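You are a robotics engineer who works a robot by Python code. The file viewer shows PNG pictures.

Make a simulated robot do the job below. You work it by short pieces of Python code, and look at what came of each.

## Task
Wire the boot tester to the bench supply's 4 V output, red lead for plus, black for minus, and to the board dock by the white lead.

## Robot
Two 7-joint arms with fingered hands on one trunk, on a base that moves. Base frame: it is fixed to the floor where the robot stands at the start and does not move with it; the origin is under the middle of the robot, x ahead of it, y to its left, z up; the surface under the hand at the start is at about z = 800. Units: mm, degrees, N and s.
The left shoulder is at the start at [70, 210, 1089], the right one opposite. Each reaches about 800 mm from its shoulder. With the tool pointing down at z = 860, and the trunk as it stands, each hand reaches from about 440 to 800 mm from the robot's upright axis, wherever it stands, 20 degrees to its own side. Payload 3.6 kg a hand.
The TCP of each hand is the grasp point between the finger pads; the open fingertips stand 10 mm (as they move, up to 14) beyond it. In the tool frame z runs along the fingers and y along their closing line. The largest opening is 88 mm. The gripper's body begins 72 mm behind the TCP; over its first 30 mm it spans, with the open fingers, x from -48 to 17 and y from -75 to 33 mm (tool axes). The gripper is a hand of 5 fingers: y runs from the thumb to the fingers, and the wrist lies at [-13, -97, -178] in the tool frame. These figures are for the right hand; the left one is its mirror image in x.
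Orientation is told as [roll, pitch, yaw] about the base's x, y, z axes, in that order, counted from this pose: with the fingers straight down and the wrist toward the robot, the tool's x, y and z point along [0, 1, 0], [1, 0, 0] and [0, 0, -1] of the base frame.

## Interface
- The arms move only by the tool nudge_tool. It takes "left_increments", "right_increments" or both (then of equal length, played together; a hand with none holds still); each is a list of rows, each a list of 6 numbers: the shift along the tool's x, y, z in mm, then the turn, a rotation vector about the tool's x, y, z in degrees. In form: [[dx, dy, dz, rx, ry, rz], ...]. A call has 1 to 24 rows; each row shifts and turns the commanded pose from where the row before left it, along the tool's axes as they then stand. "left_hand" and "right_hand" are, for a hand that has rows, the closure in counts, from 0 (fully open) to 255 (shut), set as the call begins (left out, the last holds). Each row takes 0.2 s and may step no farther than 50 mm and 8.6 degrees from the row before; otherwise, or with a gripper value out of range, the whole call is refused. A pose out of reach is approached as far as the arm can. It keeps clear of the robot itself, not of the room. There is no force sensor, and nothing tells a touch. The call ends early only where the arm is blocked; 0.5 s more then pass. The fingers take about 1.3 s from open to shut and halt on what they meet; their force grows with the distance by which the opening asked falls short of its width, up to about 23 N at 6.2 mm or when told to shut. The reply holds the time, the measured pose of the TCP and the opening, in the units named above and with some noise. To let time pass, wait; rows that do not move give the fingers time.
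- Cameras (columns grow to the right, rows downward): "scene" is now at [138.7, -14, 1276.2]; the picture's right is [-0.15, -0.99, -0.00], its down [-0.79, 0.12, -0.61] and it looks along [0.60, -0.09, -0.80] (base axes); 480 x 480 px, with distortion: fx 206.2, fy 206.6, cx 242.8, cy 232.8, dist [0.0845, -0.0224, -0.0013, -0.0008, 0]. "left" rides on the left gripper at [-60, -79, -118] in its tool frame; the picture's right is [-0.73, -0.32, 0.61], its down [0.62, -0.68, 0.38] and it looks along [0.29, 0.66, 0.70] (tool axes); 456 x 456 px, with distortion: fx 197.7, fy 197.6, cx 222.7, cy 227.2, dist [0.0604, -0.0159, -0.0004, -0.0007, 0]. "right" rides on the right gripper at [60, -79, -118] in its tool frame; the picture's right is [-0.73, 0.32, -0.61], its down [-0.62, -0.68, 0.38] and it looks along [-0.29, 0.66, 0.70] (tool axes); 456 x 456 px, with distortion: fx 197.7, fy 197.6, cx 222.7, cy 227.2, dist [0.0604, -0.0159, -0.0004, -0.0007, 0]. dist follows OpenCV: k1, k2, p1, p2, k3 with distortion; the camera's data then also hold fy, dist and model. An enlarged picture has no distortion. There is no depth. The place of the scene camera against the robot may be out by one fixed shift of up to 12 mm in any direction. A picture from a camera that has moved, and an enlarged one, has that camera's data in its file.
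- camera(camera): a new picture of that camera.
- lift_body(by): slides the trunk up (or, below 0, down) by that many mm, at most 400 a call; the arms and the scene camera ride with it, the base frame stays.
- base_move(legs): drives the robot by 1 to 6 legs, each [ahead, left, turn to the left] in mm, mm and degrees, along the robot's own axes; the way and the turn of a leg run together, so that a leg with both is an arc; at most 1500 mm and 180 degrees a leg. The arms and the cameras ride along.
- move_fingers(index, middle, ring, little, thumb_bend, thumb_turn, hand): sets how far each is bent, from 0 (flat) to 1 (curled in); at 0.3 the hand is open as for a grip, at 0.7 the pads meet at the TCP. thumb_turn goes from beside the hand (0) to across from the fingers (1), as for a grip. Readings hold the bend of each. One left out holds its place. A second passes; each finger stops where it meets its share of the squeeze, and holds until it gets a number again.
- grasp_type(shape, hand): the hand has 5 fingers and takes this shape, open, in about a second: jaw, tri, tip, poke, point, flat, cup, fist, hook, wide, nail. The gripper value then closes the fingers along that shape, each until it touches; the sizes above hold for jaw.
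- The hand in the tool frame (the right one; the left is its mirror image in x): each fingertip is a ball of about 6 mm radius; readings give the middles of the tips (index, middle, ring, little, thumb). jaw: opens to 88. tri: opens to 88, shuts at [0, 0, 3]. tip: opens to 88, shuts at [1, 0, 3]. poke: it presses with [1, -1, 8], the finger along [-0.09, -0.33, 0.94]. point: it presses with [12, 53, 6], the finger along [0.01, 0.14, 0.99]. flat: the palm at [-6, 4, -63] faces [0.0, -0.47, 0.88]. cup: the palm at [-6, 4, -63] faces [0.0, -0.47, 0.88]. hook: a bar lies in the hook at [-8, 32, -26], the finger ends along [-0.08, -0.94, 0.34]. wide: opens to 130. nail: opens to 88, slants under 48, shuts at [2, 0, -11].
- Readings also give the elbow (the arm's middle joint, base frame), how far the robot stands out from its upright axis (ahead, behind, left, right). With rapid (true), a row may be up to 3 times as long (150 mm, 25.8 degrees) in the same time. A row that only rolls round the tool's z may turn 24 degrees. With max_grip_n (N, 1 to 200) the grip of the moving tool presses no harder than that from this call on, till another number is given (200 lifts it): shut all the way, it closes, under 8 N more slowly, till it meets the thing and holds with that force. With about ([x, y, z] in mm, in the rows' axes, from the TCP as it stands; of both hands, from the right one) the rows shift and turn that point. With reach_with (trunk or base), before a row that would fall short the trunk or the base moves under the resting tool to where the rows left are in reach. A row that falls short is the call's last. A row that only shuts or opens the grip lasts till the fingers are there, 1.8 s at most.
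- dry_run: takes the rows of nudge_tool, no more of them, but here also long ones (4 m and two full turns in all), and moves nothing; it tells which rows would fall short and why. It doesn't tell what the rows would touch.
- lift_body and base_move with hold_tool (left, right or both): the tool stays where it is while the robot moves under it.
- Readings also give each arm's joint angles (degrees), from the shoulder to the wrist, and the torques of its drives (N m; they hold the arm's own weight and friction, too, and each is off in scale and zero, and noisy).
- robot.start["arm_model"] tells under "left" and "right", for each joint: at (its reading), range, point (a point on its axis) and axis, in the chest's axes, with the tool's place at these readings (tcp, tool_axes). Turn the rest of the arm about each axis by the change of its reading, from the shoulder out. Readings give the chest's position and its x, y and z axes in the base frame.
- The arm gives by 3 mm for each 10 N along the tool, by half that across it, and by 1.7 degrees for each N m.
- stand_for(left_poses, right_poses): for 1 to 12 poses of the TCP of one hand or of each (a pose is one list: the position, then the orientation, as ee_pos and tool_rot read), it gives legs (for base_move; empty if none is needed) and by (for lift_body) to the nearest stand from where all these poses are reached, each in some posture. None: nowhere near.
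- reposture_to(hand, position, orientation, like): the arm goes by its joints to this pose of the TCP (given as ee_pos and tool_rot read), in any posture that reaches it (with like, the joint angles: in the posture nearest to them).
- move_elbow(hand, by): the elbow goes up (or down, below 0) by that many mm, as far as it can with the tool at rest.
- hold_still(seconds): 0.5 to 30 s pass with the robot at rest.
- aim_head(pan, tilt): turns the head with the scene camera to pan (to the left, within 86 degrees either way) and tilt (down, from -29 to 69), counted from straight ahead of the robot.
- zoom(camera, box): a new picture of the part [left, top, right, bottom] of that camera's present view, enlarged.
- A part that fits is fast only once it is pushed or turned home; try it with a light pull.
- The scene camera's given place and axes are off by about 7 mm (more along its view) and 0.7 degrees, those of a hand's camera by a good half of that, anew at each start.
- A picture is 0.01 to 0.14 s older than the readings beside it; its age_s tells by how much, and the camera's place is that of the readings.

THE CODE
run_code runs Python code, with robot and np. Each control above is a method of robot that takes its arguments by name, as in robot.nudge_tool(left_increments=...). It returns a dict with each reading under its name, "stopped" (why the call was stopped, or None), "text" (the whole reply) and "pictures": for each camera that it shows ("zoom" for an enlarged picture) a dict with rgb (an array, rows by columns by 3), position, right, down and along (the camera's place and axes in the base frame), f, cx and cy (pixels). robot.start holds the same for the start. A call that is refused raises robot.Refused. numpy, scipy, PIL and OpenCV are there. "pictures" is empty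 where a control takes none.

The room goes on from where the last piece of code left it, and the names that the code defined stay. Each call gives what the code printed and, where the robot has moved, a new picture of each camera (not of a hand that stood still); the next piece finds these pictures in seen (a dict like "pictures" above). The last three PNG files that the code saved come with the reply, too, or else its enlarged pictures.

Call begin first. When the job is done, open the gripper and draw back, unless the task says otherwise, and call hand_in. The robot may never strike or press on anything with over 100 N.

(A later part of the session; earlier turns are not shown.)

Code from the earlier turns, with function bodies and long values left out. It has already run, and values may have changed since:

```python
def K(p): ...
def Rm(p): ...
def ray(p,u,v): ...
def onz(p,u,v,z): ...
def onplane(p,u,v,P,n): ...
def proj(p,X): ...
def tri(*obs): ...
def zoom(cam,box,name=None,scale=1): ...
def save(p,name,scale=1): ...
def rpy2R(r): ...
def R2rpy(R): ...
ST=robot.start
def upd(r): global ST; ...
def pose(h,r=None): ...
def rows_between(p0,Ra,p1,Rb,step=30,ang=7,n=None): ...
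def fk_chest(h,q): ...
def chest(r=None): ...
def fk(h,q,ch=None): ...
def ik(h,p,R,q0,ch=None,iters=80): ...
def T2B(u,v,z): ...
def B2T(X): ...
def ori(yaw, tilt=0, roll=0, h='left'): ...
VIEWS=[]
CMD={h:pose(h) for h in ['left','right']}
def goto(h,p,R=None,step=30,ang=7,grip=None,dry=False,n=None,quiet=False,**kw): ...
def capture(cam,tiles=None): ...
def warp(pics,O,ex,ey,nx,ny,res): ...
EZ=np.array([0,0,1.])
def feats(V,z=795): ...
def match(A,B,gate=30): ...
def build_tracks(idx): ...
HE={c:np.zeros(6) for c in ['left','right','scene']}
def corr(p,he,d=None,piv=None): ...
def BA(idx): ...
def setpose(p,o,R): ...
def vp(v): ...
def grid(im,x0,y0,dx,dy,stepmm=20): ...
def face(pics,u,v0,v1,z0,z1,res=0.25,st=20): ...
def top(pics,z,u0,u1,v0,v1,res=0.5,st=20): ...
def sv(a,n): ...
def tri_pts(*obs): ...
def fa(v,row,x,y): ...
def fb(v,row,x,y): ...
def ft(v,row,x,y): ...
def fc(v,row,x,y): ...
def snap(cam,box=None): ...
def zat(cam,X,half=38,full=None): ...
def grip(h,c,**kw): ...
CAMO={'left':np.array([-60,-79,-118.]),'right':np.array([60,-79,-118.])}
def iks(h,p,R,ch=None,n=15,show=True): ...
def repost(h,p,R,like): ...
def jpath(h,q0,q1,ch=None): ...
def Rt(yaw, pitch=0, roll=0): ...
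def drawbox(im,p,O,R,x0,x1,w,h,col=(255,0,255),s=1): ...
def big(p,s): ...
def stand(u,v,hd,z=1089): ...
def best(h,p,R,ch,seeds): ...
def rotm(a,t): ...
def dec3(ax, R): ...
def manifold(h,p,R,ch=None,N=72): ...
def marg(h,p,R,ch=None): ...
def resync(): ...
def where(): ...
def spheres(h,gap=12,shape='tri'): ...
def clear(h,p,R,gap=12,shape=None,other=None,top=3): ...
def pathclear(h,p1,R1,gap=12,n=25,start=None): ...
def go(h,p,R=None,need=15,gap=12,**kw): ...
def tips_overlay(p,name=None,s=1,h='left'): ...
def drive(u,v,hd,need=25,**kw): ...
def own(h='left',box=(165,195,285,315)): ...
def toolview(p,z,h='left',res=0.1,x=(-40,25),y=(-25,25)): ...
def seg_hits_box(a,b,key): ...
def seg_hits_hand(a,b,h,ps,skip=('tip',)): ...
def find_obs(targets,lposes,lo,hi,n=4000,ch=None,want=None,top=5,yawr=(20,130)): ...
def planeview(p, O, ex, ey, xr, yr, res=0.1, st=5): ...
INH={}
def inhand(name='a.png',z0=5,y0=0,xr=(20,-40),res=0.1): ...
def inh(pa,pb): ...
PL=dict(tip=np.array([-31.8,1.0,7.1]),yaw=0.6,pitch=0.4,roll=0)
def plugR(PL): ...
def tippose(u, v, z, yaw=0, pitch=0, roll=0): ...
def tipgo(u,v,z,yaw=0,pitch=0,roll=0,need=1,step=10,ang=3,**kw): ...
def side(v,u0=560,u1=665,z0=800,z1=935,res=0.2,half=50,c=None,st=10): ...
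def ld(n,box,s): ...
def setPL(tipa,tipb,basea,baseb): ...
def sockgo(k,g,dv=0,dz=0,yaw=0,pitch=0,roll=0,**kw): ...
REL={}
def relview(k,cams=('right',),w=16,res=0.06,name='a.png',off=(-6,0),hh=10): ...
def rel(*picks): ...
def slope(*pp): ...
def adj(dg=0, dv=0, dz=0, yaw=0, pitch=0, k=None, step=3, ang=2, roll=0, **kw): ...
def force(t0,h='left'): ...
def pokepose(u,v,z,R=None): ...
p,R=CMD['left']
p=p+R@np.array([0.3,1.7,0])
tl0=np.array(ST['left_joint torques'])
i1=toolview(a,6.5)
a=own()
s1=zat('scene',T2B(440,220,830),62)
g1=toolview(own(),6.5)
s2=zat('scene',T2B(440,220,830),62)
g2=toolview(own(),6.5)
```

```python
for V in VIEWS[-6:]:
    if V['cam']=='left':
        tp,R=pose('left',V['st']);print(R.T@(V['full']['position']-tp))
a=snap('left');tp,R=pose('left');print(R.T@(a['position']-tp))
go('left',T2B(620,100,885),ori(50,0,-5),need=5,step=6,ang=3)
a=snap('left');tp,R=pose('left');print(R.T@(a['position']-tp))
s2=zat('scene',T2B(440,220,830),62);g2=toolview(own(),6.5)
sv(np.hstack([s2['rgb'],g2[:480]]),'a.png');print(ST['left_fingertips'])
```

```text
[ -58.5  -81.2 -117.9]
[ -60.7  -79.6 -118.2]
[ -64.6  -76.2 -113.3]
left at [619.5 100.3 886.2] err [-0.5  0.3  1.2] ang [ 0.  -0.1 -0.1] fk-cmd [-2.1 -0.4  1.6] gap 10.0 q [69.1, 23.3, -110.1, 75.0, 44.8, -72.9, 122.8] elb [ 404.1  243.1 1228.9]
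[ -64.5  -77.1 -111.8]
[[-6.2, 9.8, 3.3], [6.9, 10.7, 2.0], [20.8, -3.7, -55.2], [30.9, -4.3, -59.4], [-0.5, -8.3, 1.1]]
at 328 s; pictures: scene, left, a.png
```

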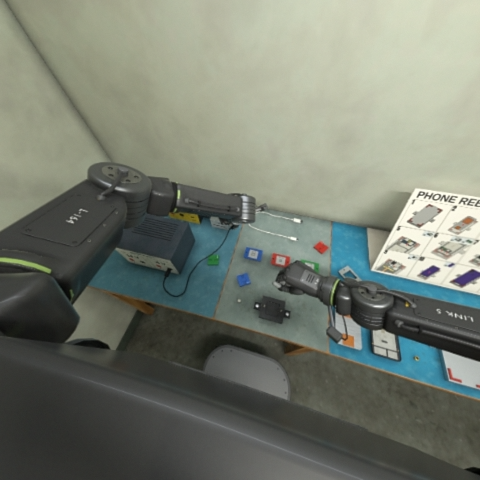

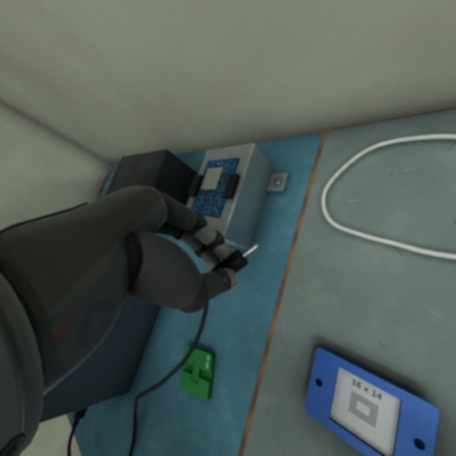

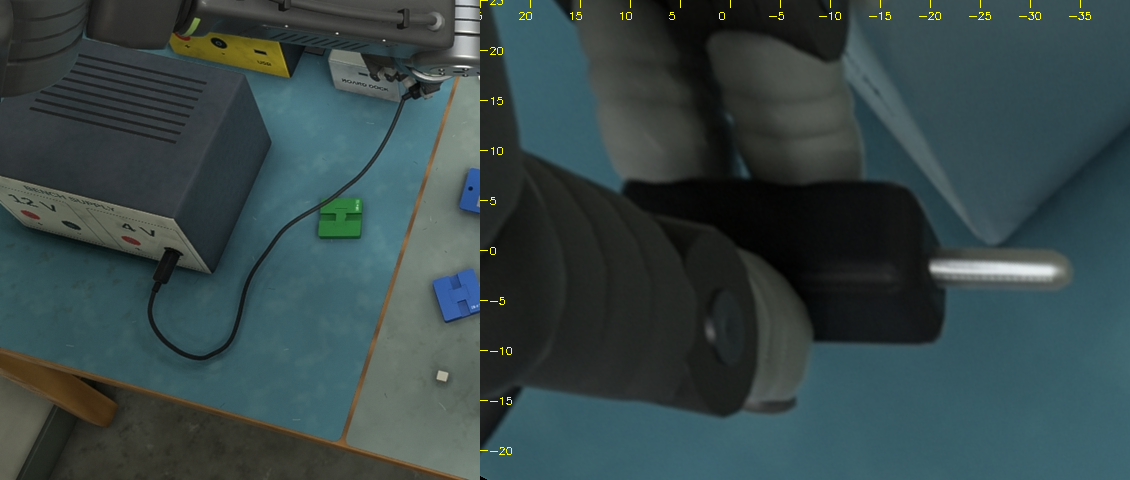

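```python
CT={}
for h in ('left','right'):
    L_=[]
    for V in VIEWS:
        if V['cam']==h:
            tp,R=pose(h,V['st']);o,Rc=corr(V['full'],HE[h]);L_.append((R.T@(o-tp),Rc@R))
    ax=np.mean([l[1] for l in L_],0);u_,s_,vt=np.linalg.svd(ax);Rc=u_@vt
    CT[h]=(CAMO[h]+Rc.T@HE[h][:3],Rc);print(h,CT[h][0],np.mean([l[0] for l in L_],0),np.std([l[0] for l in L_],0))
def rigid(p,h='left'):
    tp,R=pose(h);return setpose(p,tp+R@CT[h][0],CT[h][1]@R.T)
_own=own
def own(h='left',box=(165,195,285,315)): return rigid(_own(h,box),h)
def inhand(name='a.png',z0=5,y0=0,xr=(20,-40),res=0.1):
    tp,R=pose('left');a=rigid(zat('left',tp+R@np.array([-12,0,z0]),38));b=zat('right',tp+R@np.array([-12,0,z0]),38)
    A=planeview(a,tp+R[:,2]*z0,R[:,0],R[:,1],xr,(18,-18),res);B=planeview(b,tp+R[:,1]*y0,R[:,0],R[:,2],xr,(-13,23),res)
    sv(np.vstack([A,B]),name);INH.update(oa=R.T@(a['position']-tp),ob=R.T@(b['position']-tp),z0=z0,y0=y0,xr=xr,res=res,H=A.shape[0],a=a,b=b,tp=tp,R=R)
go('left',T2B(638,68,885),ori(50,0,-5),need=5,step=5,ang=3)
s1=zat('scene',T2B(440,220,830),62);g1=toolview(own(),6.5)
go('left',T2B(615,140,875),ori(70,-3,-5),need=5,step=8,ang=3)
go('left',T2B(610,200,862),ori(90,-8,0),need=5,step=8,ang=3)
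s2=zat('scene',T2B(440,220,830),62);g2=toolview(own(),6.5)
sv(np.hstack([s1['rgb'],s2['rgb']]),'a.png');sv(np.hstack([g1,g2]),'b.png')
```

```text
left [ -62.6  -75.9 -112.6] [ -62.9  -76.2 -113.1] [1.  1.2 0.5]
right [  58.3  -79.7 -121.8] [  57.1  -80.3 -120.9] [0.9 1.  0.9]
left at [637.8  67.7 886.5] err [-0.2 -0.3  1.5] ang [ 0.  -0.1 -0.1] fk-cmd [-1.9 -0.9  2.7] gap 9.9 q [68.6, 16.2, -109.3, 66.2, 47.1, -72.3, 120.3] elb [ 413.8  204.9 1229.2]
left at [614.6 141.1 875.2] err [-0.4  1.1  0.2] ang [0.2 0.  0.2] fk-cmd [-2.4  0.6  2.6] gap 9.9 q [73.1, 20.0, -118.6, 66.4, 61.2, -74.8, 133.3] elb [ 417.1  228.8 1242.8]
left at [609.5 198.7 864.3] err [-0.5 -1.3  2.3] ang [ 0.2  0.1 -0.1] fk-cmd [-1.3 -0.1  4.7] gap 9.4 q [69.7, 15.7, -120.8, 47.2, 73.4, -79.8, 132.8] elb [ 412.8  205.9 1225.2]
at 334 s; pictures: scene, left, a.png, b.png
```

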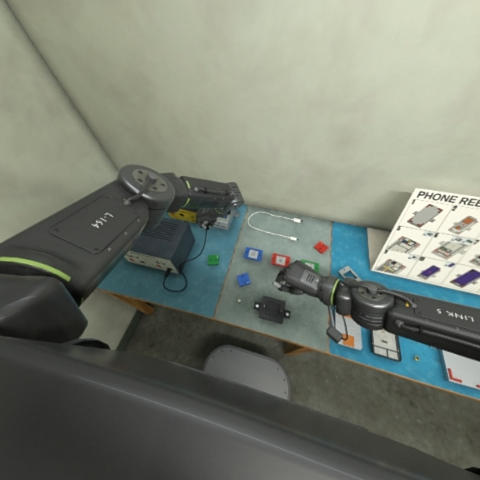

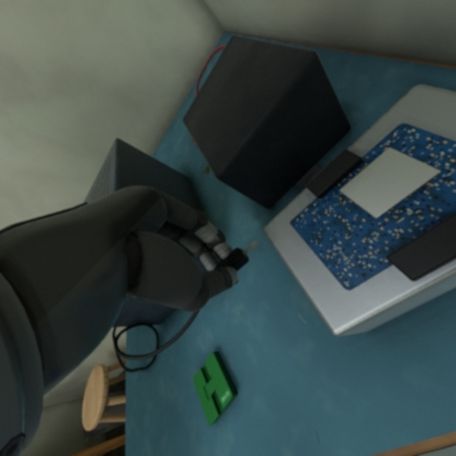

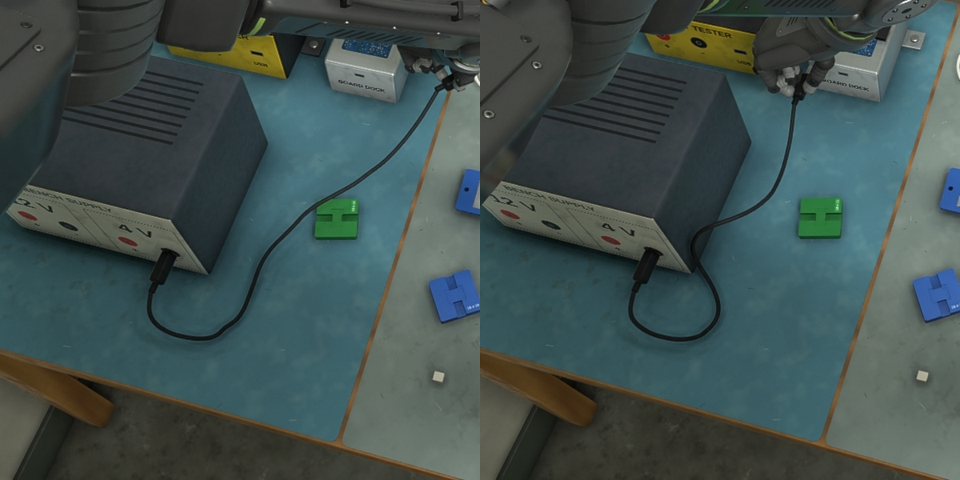

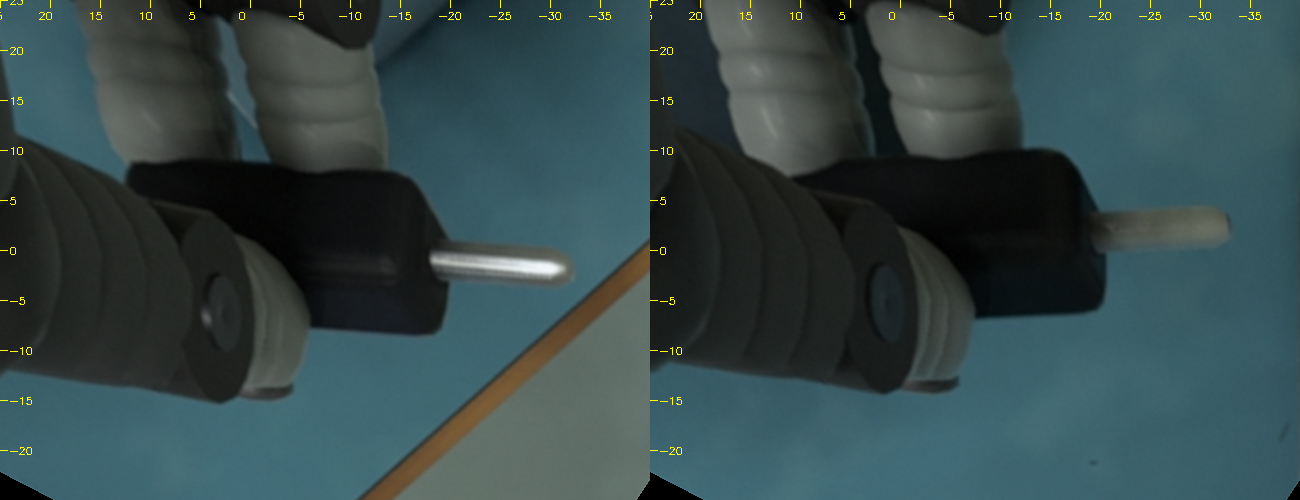

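```python
PL.update(tip=np.array([-33,1.5,6.5]),yaw=1.0,pitch=0)
gs=[];ss=[]
for v in (245,285):
    tipgo(643,v,850,0,11,need=3,step=6)
    gs.append(toolview(own(),6.5));ss.append(zat('scene',T2B(500,230,830),62)['rgb']);print(ST['left_fingertips'])
sv(np.hstack(ss),'a.png');sv(np.hstack(gs),'b.png')
```

```text
left at [611.9 244.1 864.3] err [0.1 0.  1.6] ang [-0.  -0.3  0.1] fk-cmd [-1.9  0.6  4. ] gap 9.8 q [68.9, 19.0, -119.7, 43.6, 73.5, -78.3, 124.6] elb [ 408.8  221.  1222.3]
[[-9.6, 10.0, 2.0], [8.8, 10.0, 3.3], [20.8, -3.7, -55.2], [30.9, -4.3, -59.4], [0.3, -7.9, 1.3]]
left at [611.4 284.8 864.4] err [-0.4  0.7  1.7] ang [-0.  -0.3  0.1] fk-cmd [-2.1 -0.3  3.9] gap 9.8 q [68.5, 22.7, -119.0, 42.8, 72.4, -76.0, 121.2] elb [ 401.6  241.1 1223.4]
[[-7.6, 10.5, 2.1], [7.3, 10.8, 2.9], [20.8, -3.7, -55.2], [30.9, -4.3, -59.4], [-0.7, -8.1, 1.2]]
at 338 s; pictures: scene, left, a.png, b.png
```

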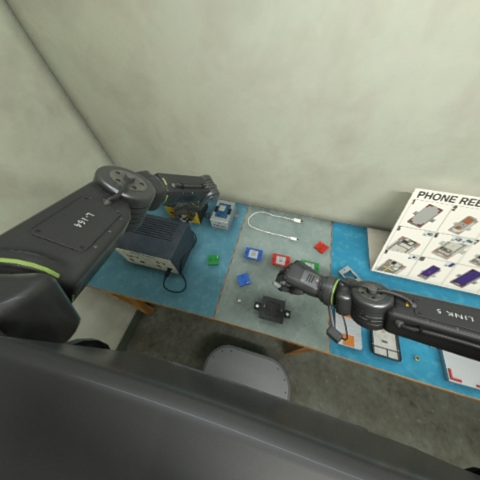

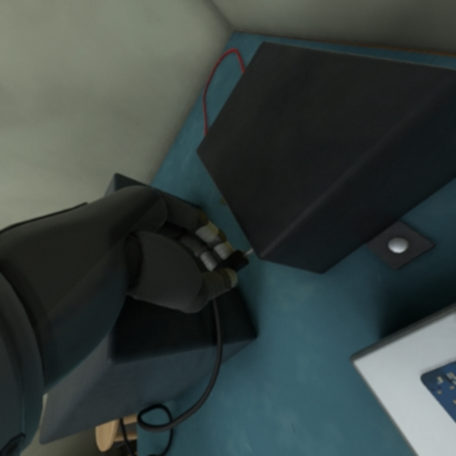

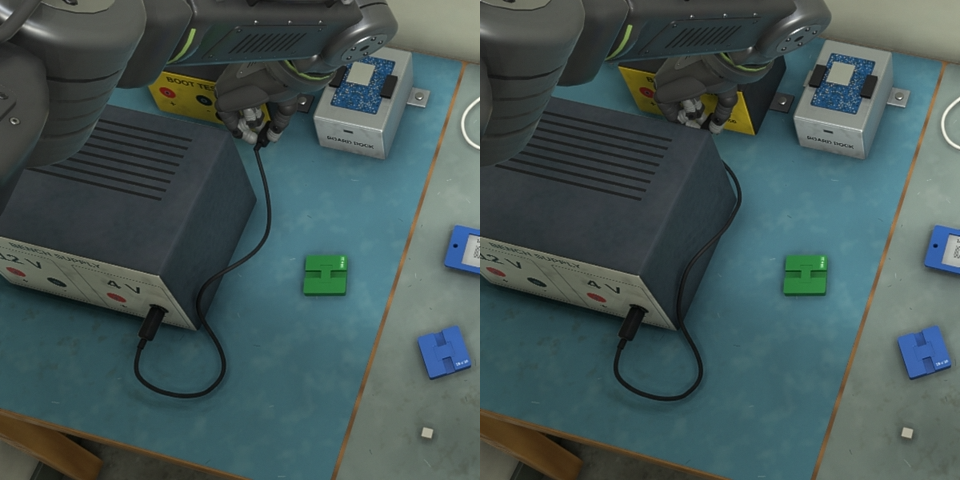

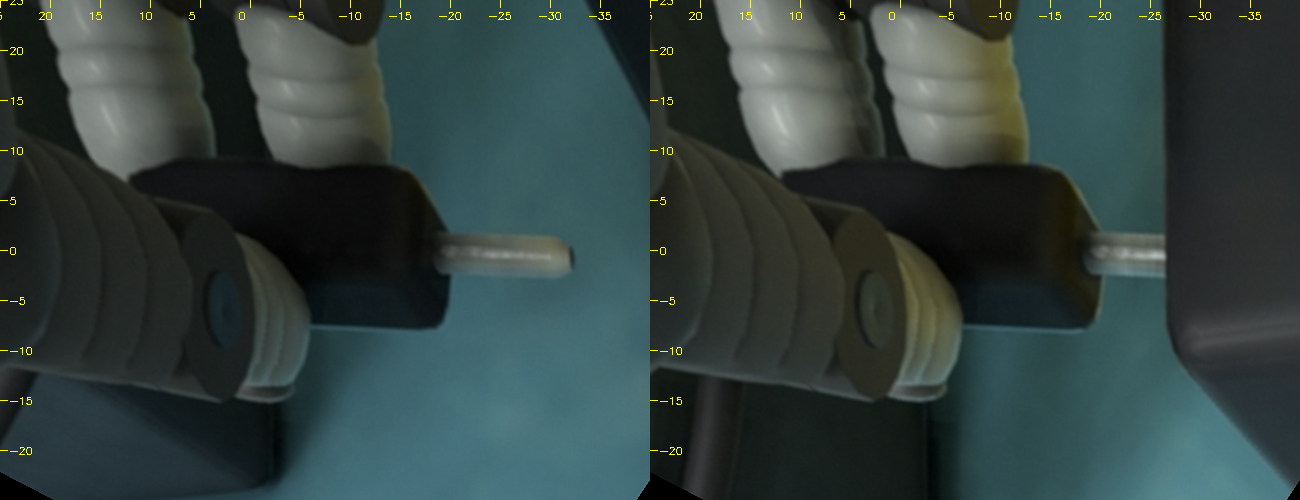

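```python
OT1=(T2B(674.2,75.5,909.4),rpy2R([-30.9,-33.2,42.4]))
go('right',T2B(560,-20,950),OT1[1],step=20)
go('right',*OT1,step=15,need=12)
tipgo(643,312,846,0,11,need=3,step=6)
im,p=side(312,half=55);sv(im,'a.png');print(ST['left_fingertips'])
```

```text
right at [560.2 -22.2 951.3] err [ 0.2 -2.2  1.3] ang [0.1 0.2 0.2] fk-cmd [-2.4 -0.1  0.9] gap 0.1 q [40.5, 29.7, -87.8, 96.6, -45.7, -29.6, 71.2] elb [ 316.8 -400.7 1131.4]
right at [674.9  75.3 908.3] err [ 0.7 -0.2 -1.1] ang [0.  0.1 0.2] fk-cmd [-1.2 -0.3  0.3] gap 0.1 q [44.2, -2.5, -79.2, 42.9, -93.8, -13.0, 118.4] elb [ 351.8 -232.6 1128.6]
left at [611.1 310.1 860.1] err [-0.7 -1.   1.4] ang [-0.1 -0.3 -0. ] fk-cmd [-2.2 -1.   2.2] gap 9.0 q [67.4, 24.1, -118.2, 40.2, 71.8, -73.9, 118.2] elb [ 398.   251.4 1219.3]
[[-6.6, 9.1, 3.7], [6.7, 9.9, 3.1], [20.8, -3.7, -55.2], [30.9, -4.3, -59.4], [1.0, -9.8, 2.0]]
at 347 s; pictures: scene, right, left, a.png
```

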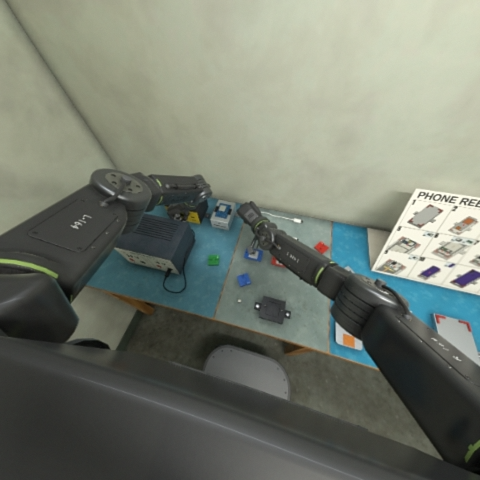

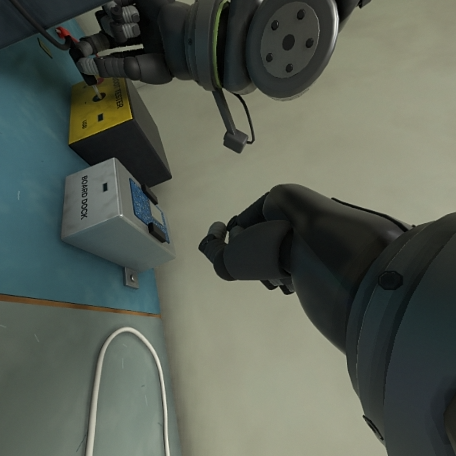

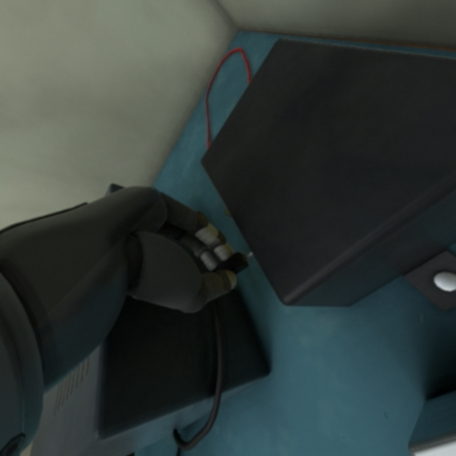

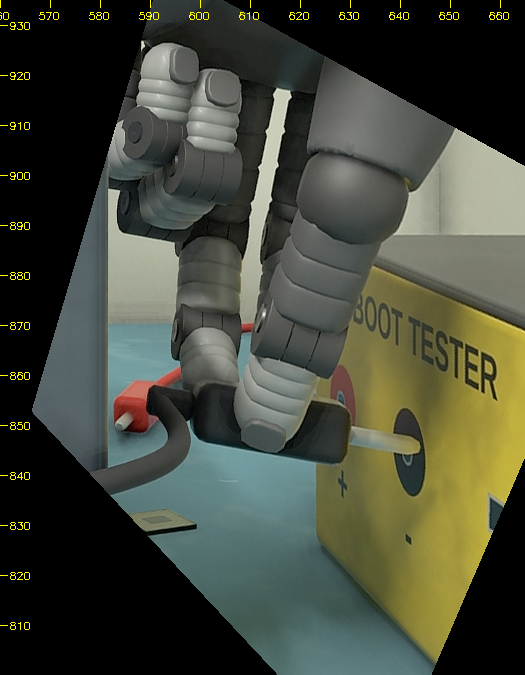

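```python
tipgo(643,331.7,841,0,10,need=3,step=5)
lp=[CMD['left']]
OB=find_obs([T2B(645,332,841)],lp,(600,0,880),(665,120,1010),n=2500,want=lambda c:0.15*(c[2]-900)-0.3*abs(c[0]-632),top=4)
v1=zat('right',T2B(647,331.7,841),38)
relview('tb',(v1,),off=(-9,0));print(ST['left_fingertips'])
```

```text
left at [610.4 330.1 854.5] err [-1.2 -0.6  1.4] ang [-0.  -0.1  0.1] fk-cmd [-3.  -0.5  2.1] gap 7.9 q [67.3, 24.6, -121.6, 38.0, 74.5, -70.4, 116.9] elb [ 396.1  253.7 1220.8]
[[-7.2, 10.2, 3.0], [7.4, 8.8, 3.0], [20.8, -3.7, -55.2], [30.9, -4.3, -59.4], [-1.4, -8.9, 1.9]]
at 348 s; pictures: scene, left, a.png
```

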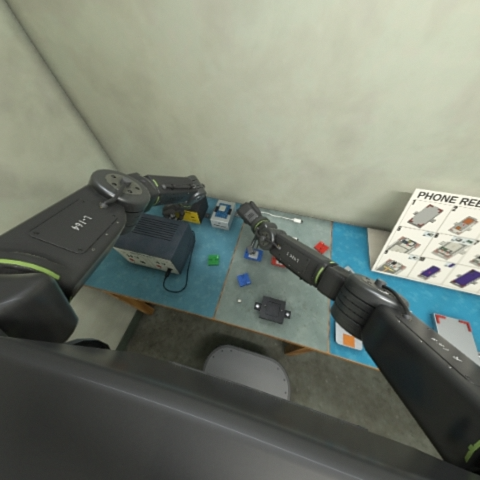

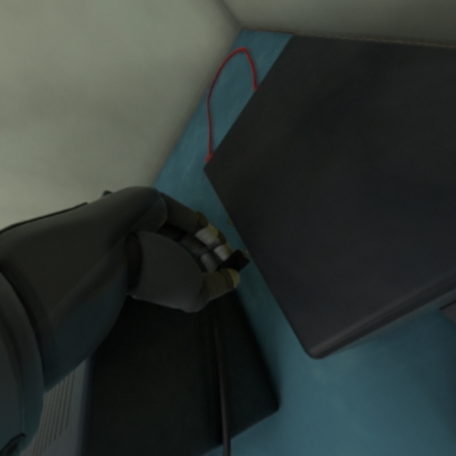

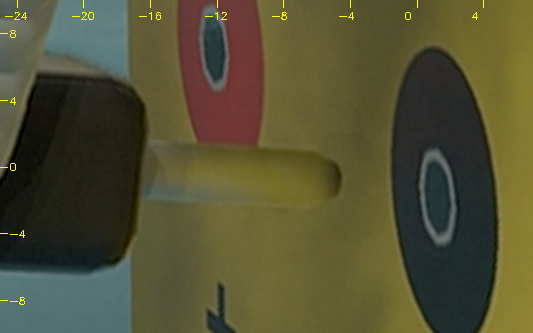

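```python
sv(toolview(own(),6.5),'a.png')
OB=find_obs([T2B(645,332,841)],lp,(540,-40,960),(650,160,1100),n=4000,want=lambda c:0.1*(c[2]-900)+0.1*(c[0]-540),top=5,yawr=(0,130))
```

```text
16.7 tcp [672.3  21.4 960.5] rpy [33.2 -1.1  6.3] cam [ 609.3  -32.4 1090.5] 27 55.3
16.3 tcp [655.5  20.1 965.6] rpy [9.1 1.3 5.1] cam [ 569.3   18.2 1093.4] 29 81.0
15.8 tcp [610.1  85.2 936.1] rpy [ 24.5   7.9 -12. ] cam [ 550.3   78.2 1078. ] 23 94.0
15.3 tcp [640.6  66.8 955.5] rpy [12.6  4.2 -0.7] cam [ 563.8   69.3 1089.2] 21 95.3
15.2 tcp [ 697.1   95.5 1036.5] rpy [-37.6 -16.4  69.4] cam [ 583.5   -3.6 1068.7] 25 68.6
at 348 s; pictures: a.png
```

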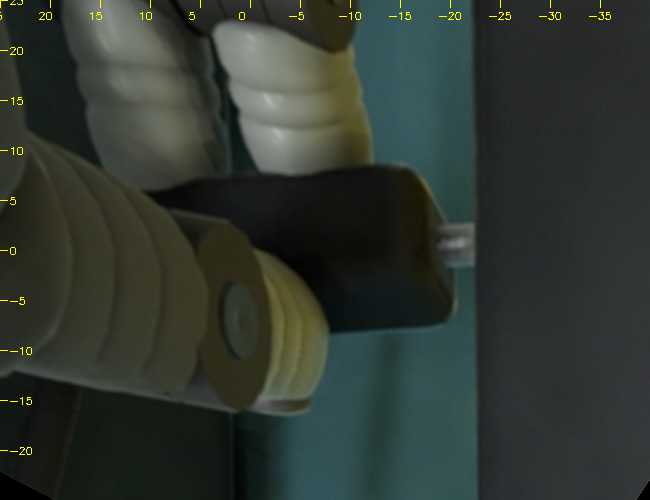

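```python
OT2=OB[4][1:3]
go('right',*OT2,step=25,need=12)
v2=zat('right',T2B(647,331.7,841),38)
relview('tb',(v1,v2),off=(-9,0));
```

```text
right at [ 696.7   95.4 1035.9] err [-0.4 -0.1 -0.6] ang [-0.3  0.  -0.1] fk-cmd [-1.2 -0.5  1.8] gap 0.1 q [77.0, 1.8, -108.2, 56.5, -44.9, 4.8, 91.3] elb [ 429.7 -259.6 1265.8]
at 350 s; pictures: scene, right, a.png
```

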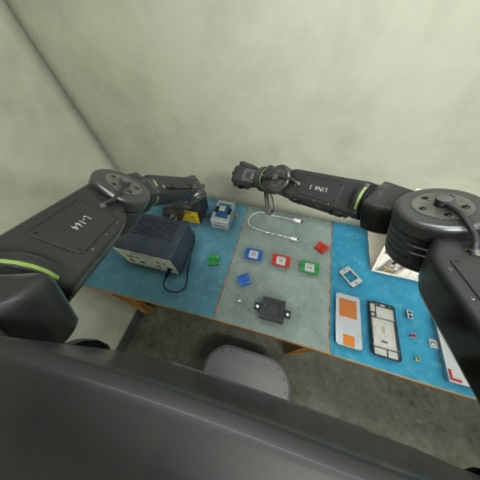

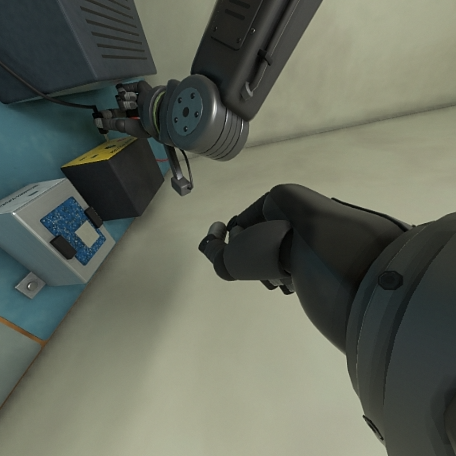

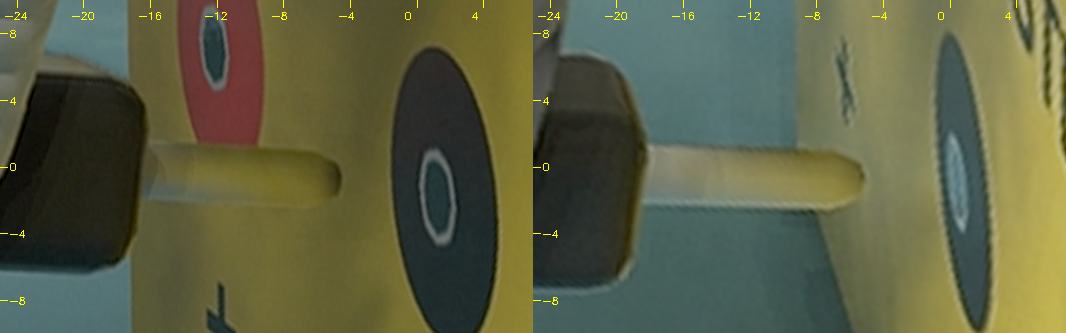

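```python
x=rel(((438,196),(336,181)),((958,184),(862,181)))
slope(((155,171),(305,178)),((655,175),(825,180)))
```

```text
gap 6.24 dv -0.34 dz 1.41 res [0.35, -0.15, -0.34, 0.17]
yaw -3.1 pitch(down) 7.1
at 350 s; pictures: none, as the robot has not moved
```

```python
PL.update(tip=np.array([-33,1.7,5.8]),yaw=3.5,pitch=-1.5)
adj(4.6,0.2,-1.2,-2.5,-4,k='tb',step=2,ang=1.5);print(clear('left',*CMD['left'],10))
v2=zat('right',T2B(647,331.7,841),38)
go('right',*OT1,step=25,need=12);v1=zat('right',T2B(647,331.7,841),38)
relview('tb',(v1,v2),off=(-5,0),w=12,res=0.045,hh=9);
```

```text
left at [615.  332.4 852.3] err [-0.5  0.   2.6] ang [-0.1  0.2  0.1] fk-cmd [-1.8  0.6  2.9] gap 8.6 q [68.3, 27.4, -122.7, 44.1, 70.6, -66.8, 121.9] elb [ 394.4  264.  1225.4]
[(6.3, 'supply', 'lit'), (10.2, 'tester', 'f'), (40.9, 'table', 'tip')]
right at [673.1  73.6 909.3] err [-1.1 -1.9 -0.1] ang [ 0.3  0.  -0.1] fk-cmd [-1.3  0.9  1. ] gap 0.1 q [43.9, -2.4, -79.0, 43.3, -93.4, -13.3, 117.9] elb [ 346.4 -232.8 1129.2]
at 353 s; pictures: scene, right, left, a.png
```

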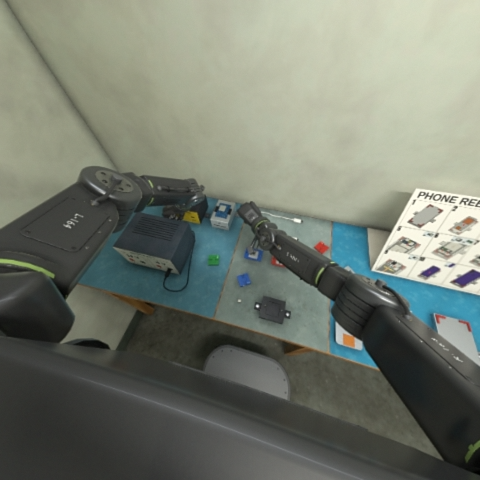

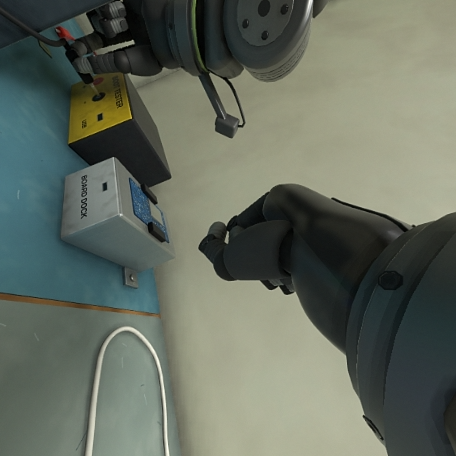

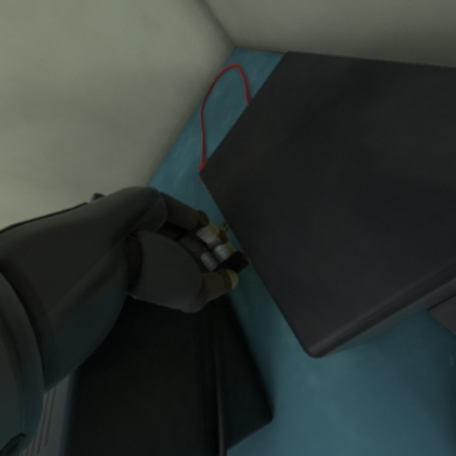

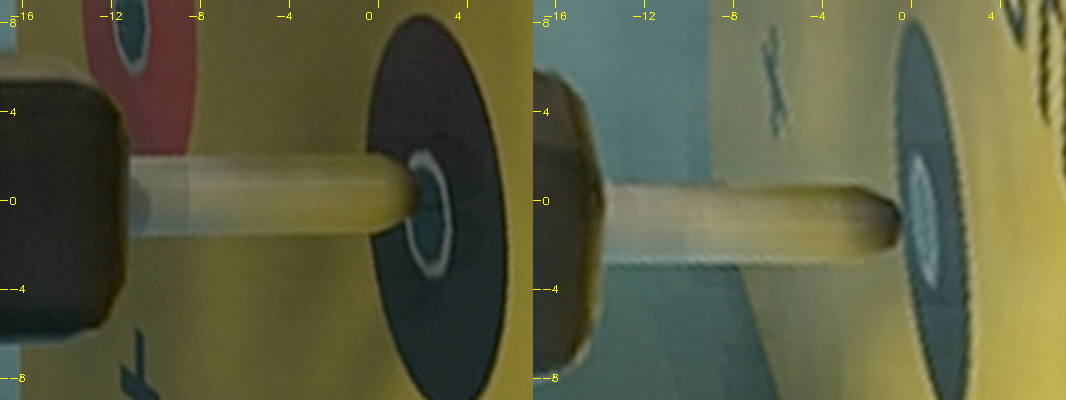

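```python
x=rel(((429,214),(412,193)),((924,220),(896,222)))
slope(((135,197),(370,193)),((610,226),(850,223)))
tl0=np.array(ST['left_joint torques'])
adj(0,-x[1],-x[2],k='tb')
a=relview('tb',off=(-5,0),w=12,res=0.045,hh=9,name=None)
adj(5,0,0,0,-2,k='tb',step=1.2);print(force(tl0),ST['left_fingertips'])
b=relview('tb',off=(-5,0),w=12,res=0.045,hh=9,name=None);sv(np.hstack([a,b]),'a.png')
```

```text
gap 1.74 dv -2.44 dz 1.70 res [0.0, -0.0, -0.0, 0.0]
yaw -5.0 pitch(down) 3.0
left at [615.1 331.9 849.9] err [-0.4 -2.9  1.9] ang [-0.2  0.3  0.3] fk-cmd [-1.9  0.   3.4] gap 7.8 q [67.9, 27.2, -122.5, 43.1, 70.8, -66.5, 121.3] elb [ 394.5  267.1 1222. ]
left at [617.8 335.3 849.1] err [-2.3  0.5  2.2] ang [ 0.3  0.1 -0.1] fk-cmd [-4.4 -0.3  3.4] gap 8.6 q [67.8, 27.3, -122.8, 43.6, 69.0, -65.2, 123.7] elb [ 393.8  265.4 1221.4]
[ 6.1  0.2 -2.8] [[-4.6, 10.7, 3.1], [7.2, 9.9, 2.4], [20.8, -3.7, -55.2], [30.9, -4.3, -59.4], [-0.5, -9.0, 2.1]]
at 355 s; pictures: scene, left, a.png
```

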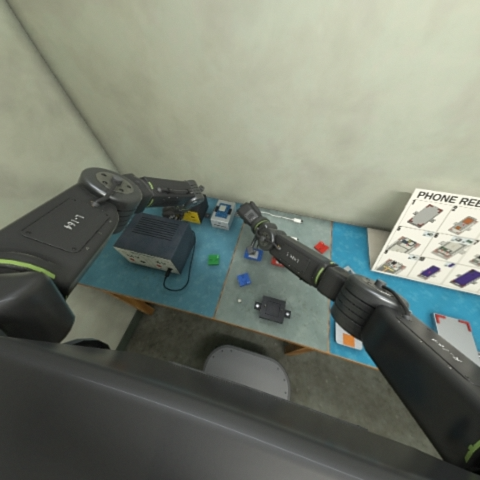

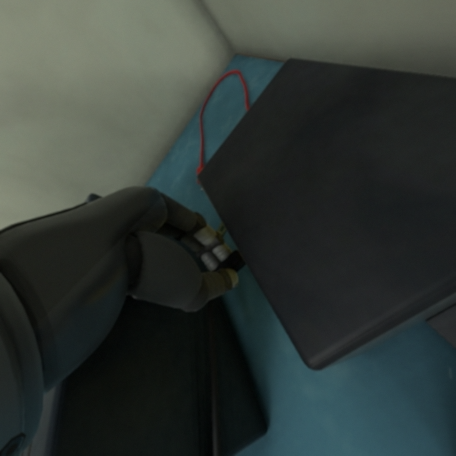

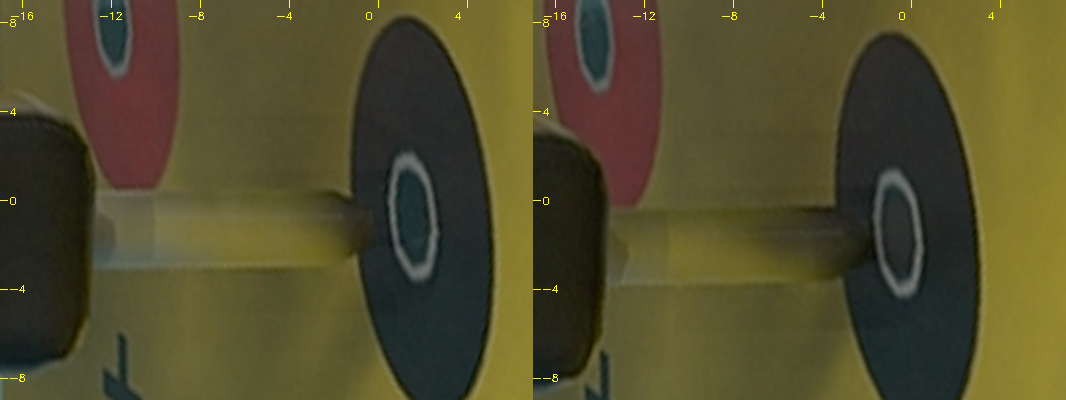

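```python
print(REL['c'])
adj(-5,0,0,k='tb',step=2)
a=relview('tb',off=(-5,0),w=12,res=0.045,hh=9,name=None)
adj(0,-4.5,1.4,k='tb',step=2);upd(robot.hold_still(seconds=0.7))
b=relview('tb',off=(-5,0),w=12,res=0.045,hh=9,name=None);sv(np.hstack([a,b]),'a.png');print(force(tl0),ST['left_fingertips'])
```

```text
[(array([ 0.9, -0.4,  0. ]), array([0.1, 0.2, 1. ]), array([ 0.4,  0.9, -0.2]), np.float64(347.07509196389486))]
left at [614.9 333.4 848.9] err [-0.3 -1.5  2. ] ang [ 0.3 -0.1 -0.1] fk-cmd [-1.4  0.3  2.7] gap 8.5 q [68.3, 28.4, -123.1, 46.2, 68.1, -65.3, 125.3] elb [ 392.9  269.8 1223.7]
left at [614.2 329.5 851.2] err [-1.  -0.8  2.9] ang [ 0.3 -0.1 -0.1] fk-cmd [-2.5  0.2  2.7] gap 8.7 q [68.7, 28.5, -123.1, 47.5, 67.8, -66.0, 126.2] elb [ 390.6  271.9 1225. ]
[-0.4 -1.2 -0.1] [[-4.6, 10.7, 3.1], [7.2, 10.8, 3.5], [20.8, -3.7, -55.2], [30.9, -4.3, -59.4], [-0.1, -8.6, 1.9]]
at 358 s; pictures: scene, left, a.png
```

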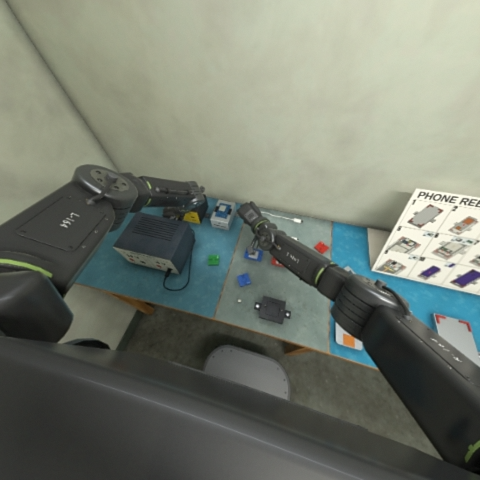

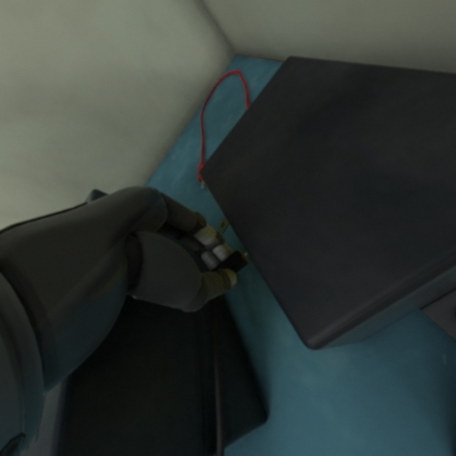

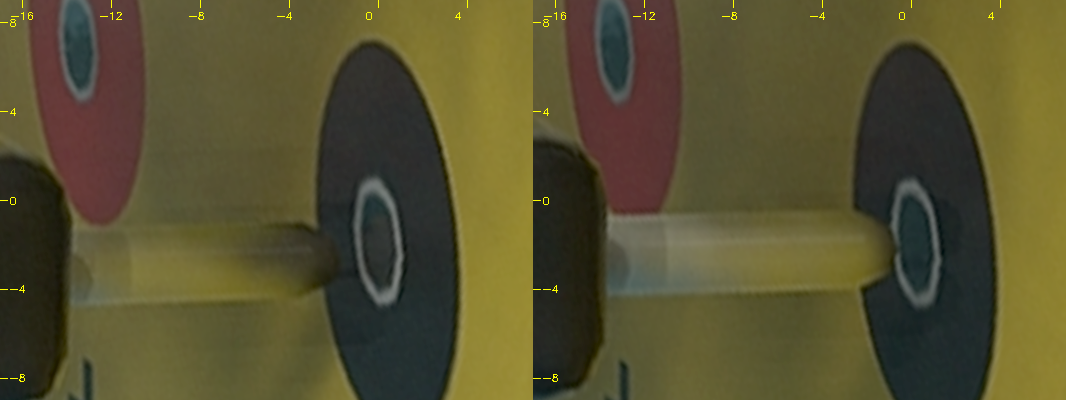

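```python
ims=[]
for d,z in ((2.0,0.3),(2.0,0)):
    adj(d,0,z,k='tb',step=1);print(force(tl0),ST['left_fingertips'])
    ims.append(relview('tb',off=(-5,0),w=12,res=0.045,hh=9,name=None))
sv(np.hstack(ims),'a.png')
```

```text
left at [616.8 328.9 849.9] err [-0.4 -1.4  1.3] ang [ 0.3 -0.1 -0.1] fk-cmd [-3.1  0.3  2.2] gap 7.8 q [68.5, 28.2, -122.9, 46.7, 68.0, -65.9, 125.6] elb [ 393.8  270.7 1225.4]
[ 0.  -1.1  1. ] [[-7.7, 10.4, 2.5], [5.7, 12.0, 3.7], [20.8, -3.7, -55.2], [30.9, -4.3, -59.4], [-0.1, -8.6, 1.9]]
left at [617.7 329.5 850.5] err [-1.4 -0.8  1.9] ang [ 0.3 -0.1 -0. ] fk-cmd [-2.4  0.2  4.3] gap 7.8 q [68.3, 27.7, -122.7, 45.6, 68.2, -65.8, 125.0] elb [ 395.5  267.8 1225.5]
[ 3.  -0.5 -1.3] [[-7.4, 9.8, 2.5], [5.7, 12.0, 3.7], [20.8, -3.7, -55.2], [30.9, -4.3, -59.4], [-0.1, -8.6, 1.9]]
at 360 s; pictures: scene, a.png
```

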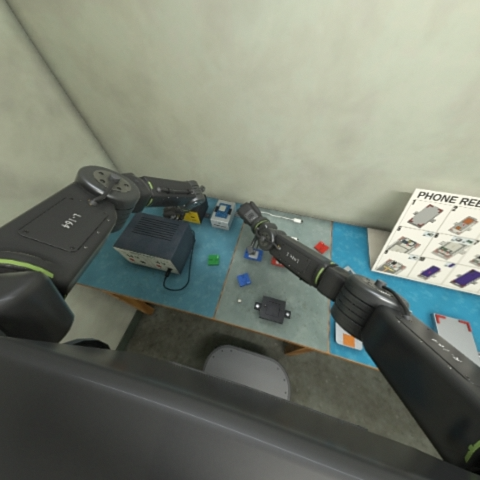

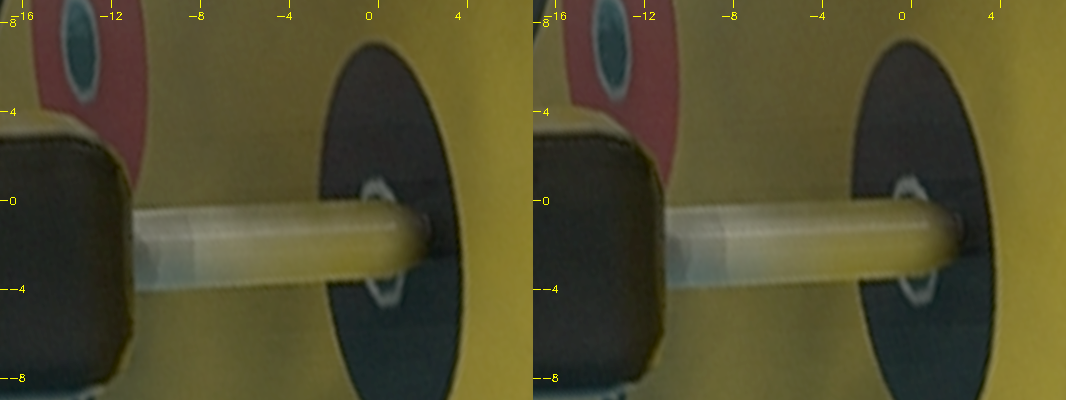

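```python
def both(k='tb',z0=6,**kw):
    o=rigid(zat('left',pose('left')[0]+pose('left')[1]@np.array([-12,0,z0]),38));tp,R=pose('left')
    A=planeview(o,tp+R[:,2]*z0,R[:,0],R[:,1],(14,-26),(13,-11),0.075,2)
    B=relview(k,off=(-5,0),w=12,res=0.045,hh=7.2,name=None)
    w=min(A.shape[1],B.shape[1]);return np.vstack([A[:,:w],B[:,:w]])
ims=[both()]
adj(-3,0,0,k='tb',step=1.5);upd(robot.hold_still(seconds=0.5));ims.append(both());print(force(tl0),ST['left_fingertips'])
adj(0,3.5,-0.9,k='tb',step=1.5);upd(robot.hold_still(seconds=0.5));ims.append(both());print(force(tl0),ST['left_fingertips'])
sv(np.hstack(ims),'a.png')
```

```text
left at [616.5 329.6 850.4] err [ 0.3 -0.8  1.8] ang [ 0.3 -0.1 -0.1] fk-cmd [-1.7  0.4  2.9] gap 7.8 q [68.6, 28.3, -122.8, 46.8, 67.9, -66.0, 125.7] elb [ 391.   267.4 1228.6]
[-0.2 -1.3 -0.6] [[-6.5, 11.3, 2.0], [7.4, 9.4, 2.6], [20.8, -3.7, -55.2], [30.9, -4.3, -59.4], [-1.1, -9.7, 2.5]]
left at [614.7 331.8 850.5] err [-1.5 -2.   2.8] ang [ 0.3 -0.1 -0.1] fk-cmd [-2.5 -0.6  3. ] gap 7.7 q [68.4, 28.5, -122.7, 46.6, 67.8, -65.7, 125.5] elb [ 390.   270.  1227.6]
[-0.2 -1.2  0. ] [[-6.5, 11.3, 2.0], [7.4, 9.4, 2.6], [20.8, -3.7, -55.2], [30.9, -4.3, -59.4], [-1.1, -9.7, 2.5]]
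at 362 s; pictures: scene, left, a.png
```

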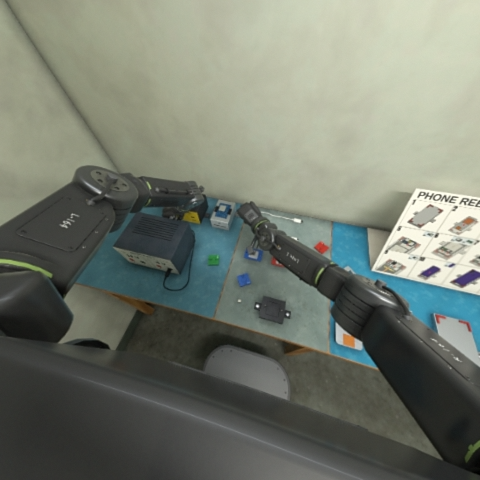

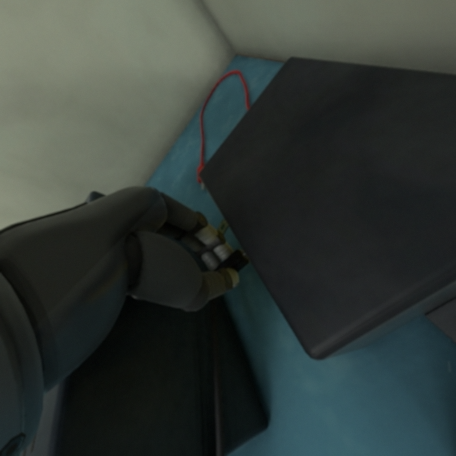

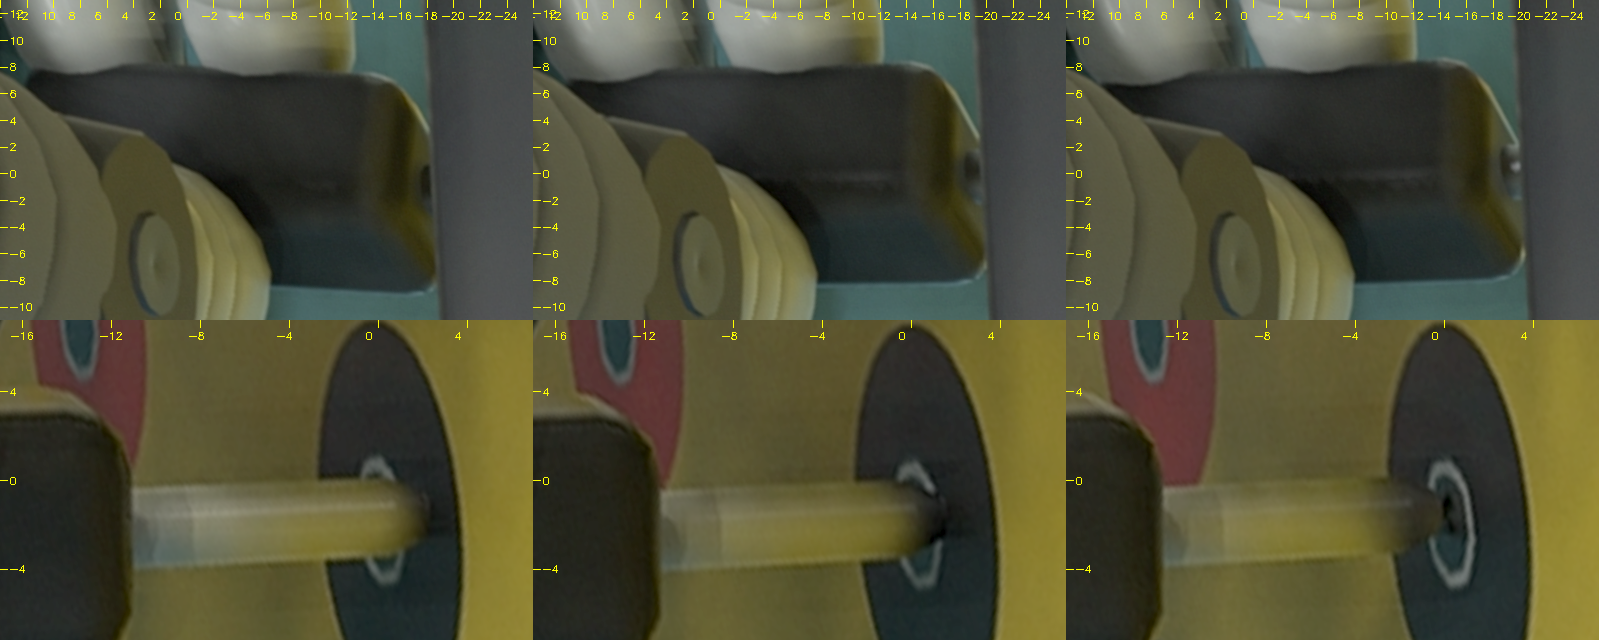

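```python
adj(0,-1.8,0.1,k='tb',step=1);upd(robot.hold_still(seconds=0.5));ims=[both()]
adj(2,0,0,k='tb',step=1);ims.append(both());print(force(tl0),ST['left_fingertips'])
adj(2,0,0,k='tb',step=1);ims.append(both());print(force(tl0),ST['left_fingertips'])
sv(np.hstack(ims),'a.png')
```

```text
left at [615.3 331.2 850.2] err [-0.9 -0.8  2.4] ang [ 0.3 -0.1 -0.1] fk-cmd [-2.3  0.1  2.5] gap 9.0 q [68.3, 28.3, -122.6, 46.4, 67.8, -65.8, 125.4] elb [ 389.7  268.2 1228.6]
left at [616.3 330.5 850.1] err [-1.9 -1.6  2.3] ang [ 0.3 -0.1 -0. ] fk-cmd [-3.  -0.5  2.3] gap 8.4 q [68.1, 27.9, -122.4, 45.6, 68.0, -65.8, 125.0] elb [ 393.1  267.9 1225.3]
[ 0.1 -1.5 -0.2] [[-7.7, 10.4, 3.2], [7.4, 9.4, 2.6], [20.8, -3.7, -55.2], [30.9, -4.3, -59.4], [-0.6, -8.6, 1.4]]
left at [620.  330.7 850.4] err [-0.2 -1.3  2.6] ang [ 0.2 -0.   0.1] fk-cmd [-3.   0.3  2.8] gap 8.5 q [67.9, 27.5, -122.2, 44.5, 68.2, -65.7, 124.3] elb [ 391.9  266.2 1220.1]
[ 1.7 -1.7 -0.8] [[-7.7, 10.4, 3.2], [7.4, 9.4, 2.6], [20.8, -3.7, -55.2], [30.9, -4.3, -59.4], [-1.3, -8.3, 1.5]]
at 366 s; pictures: scene, a.png
```

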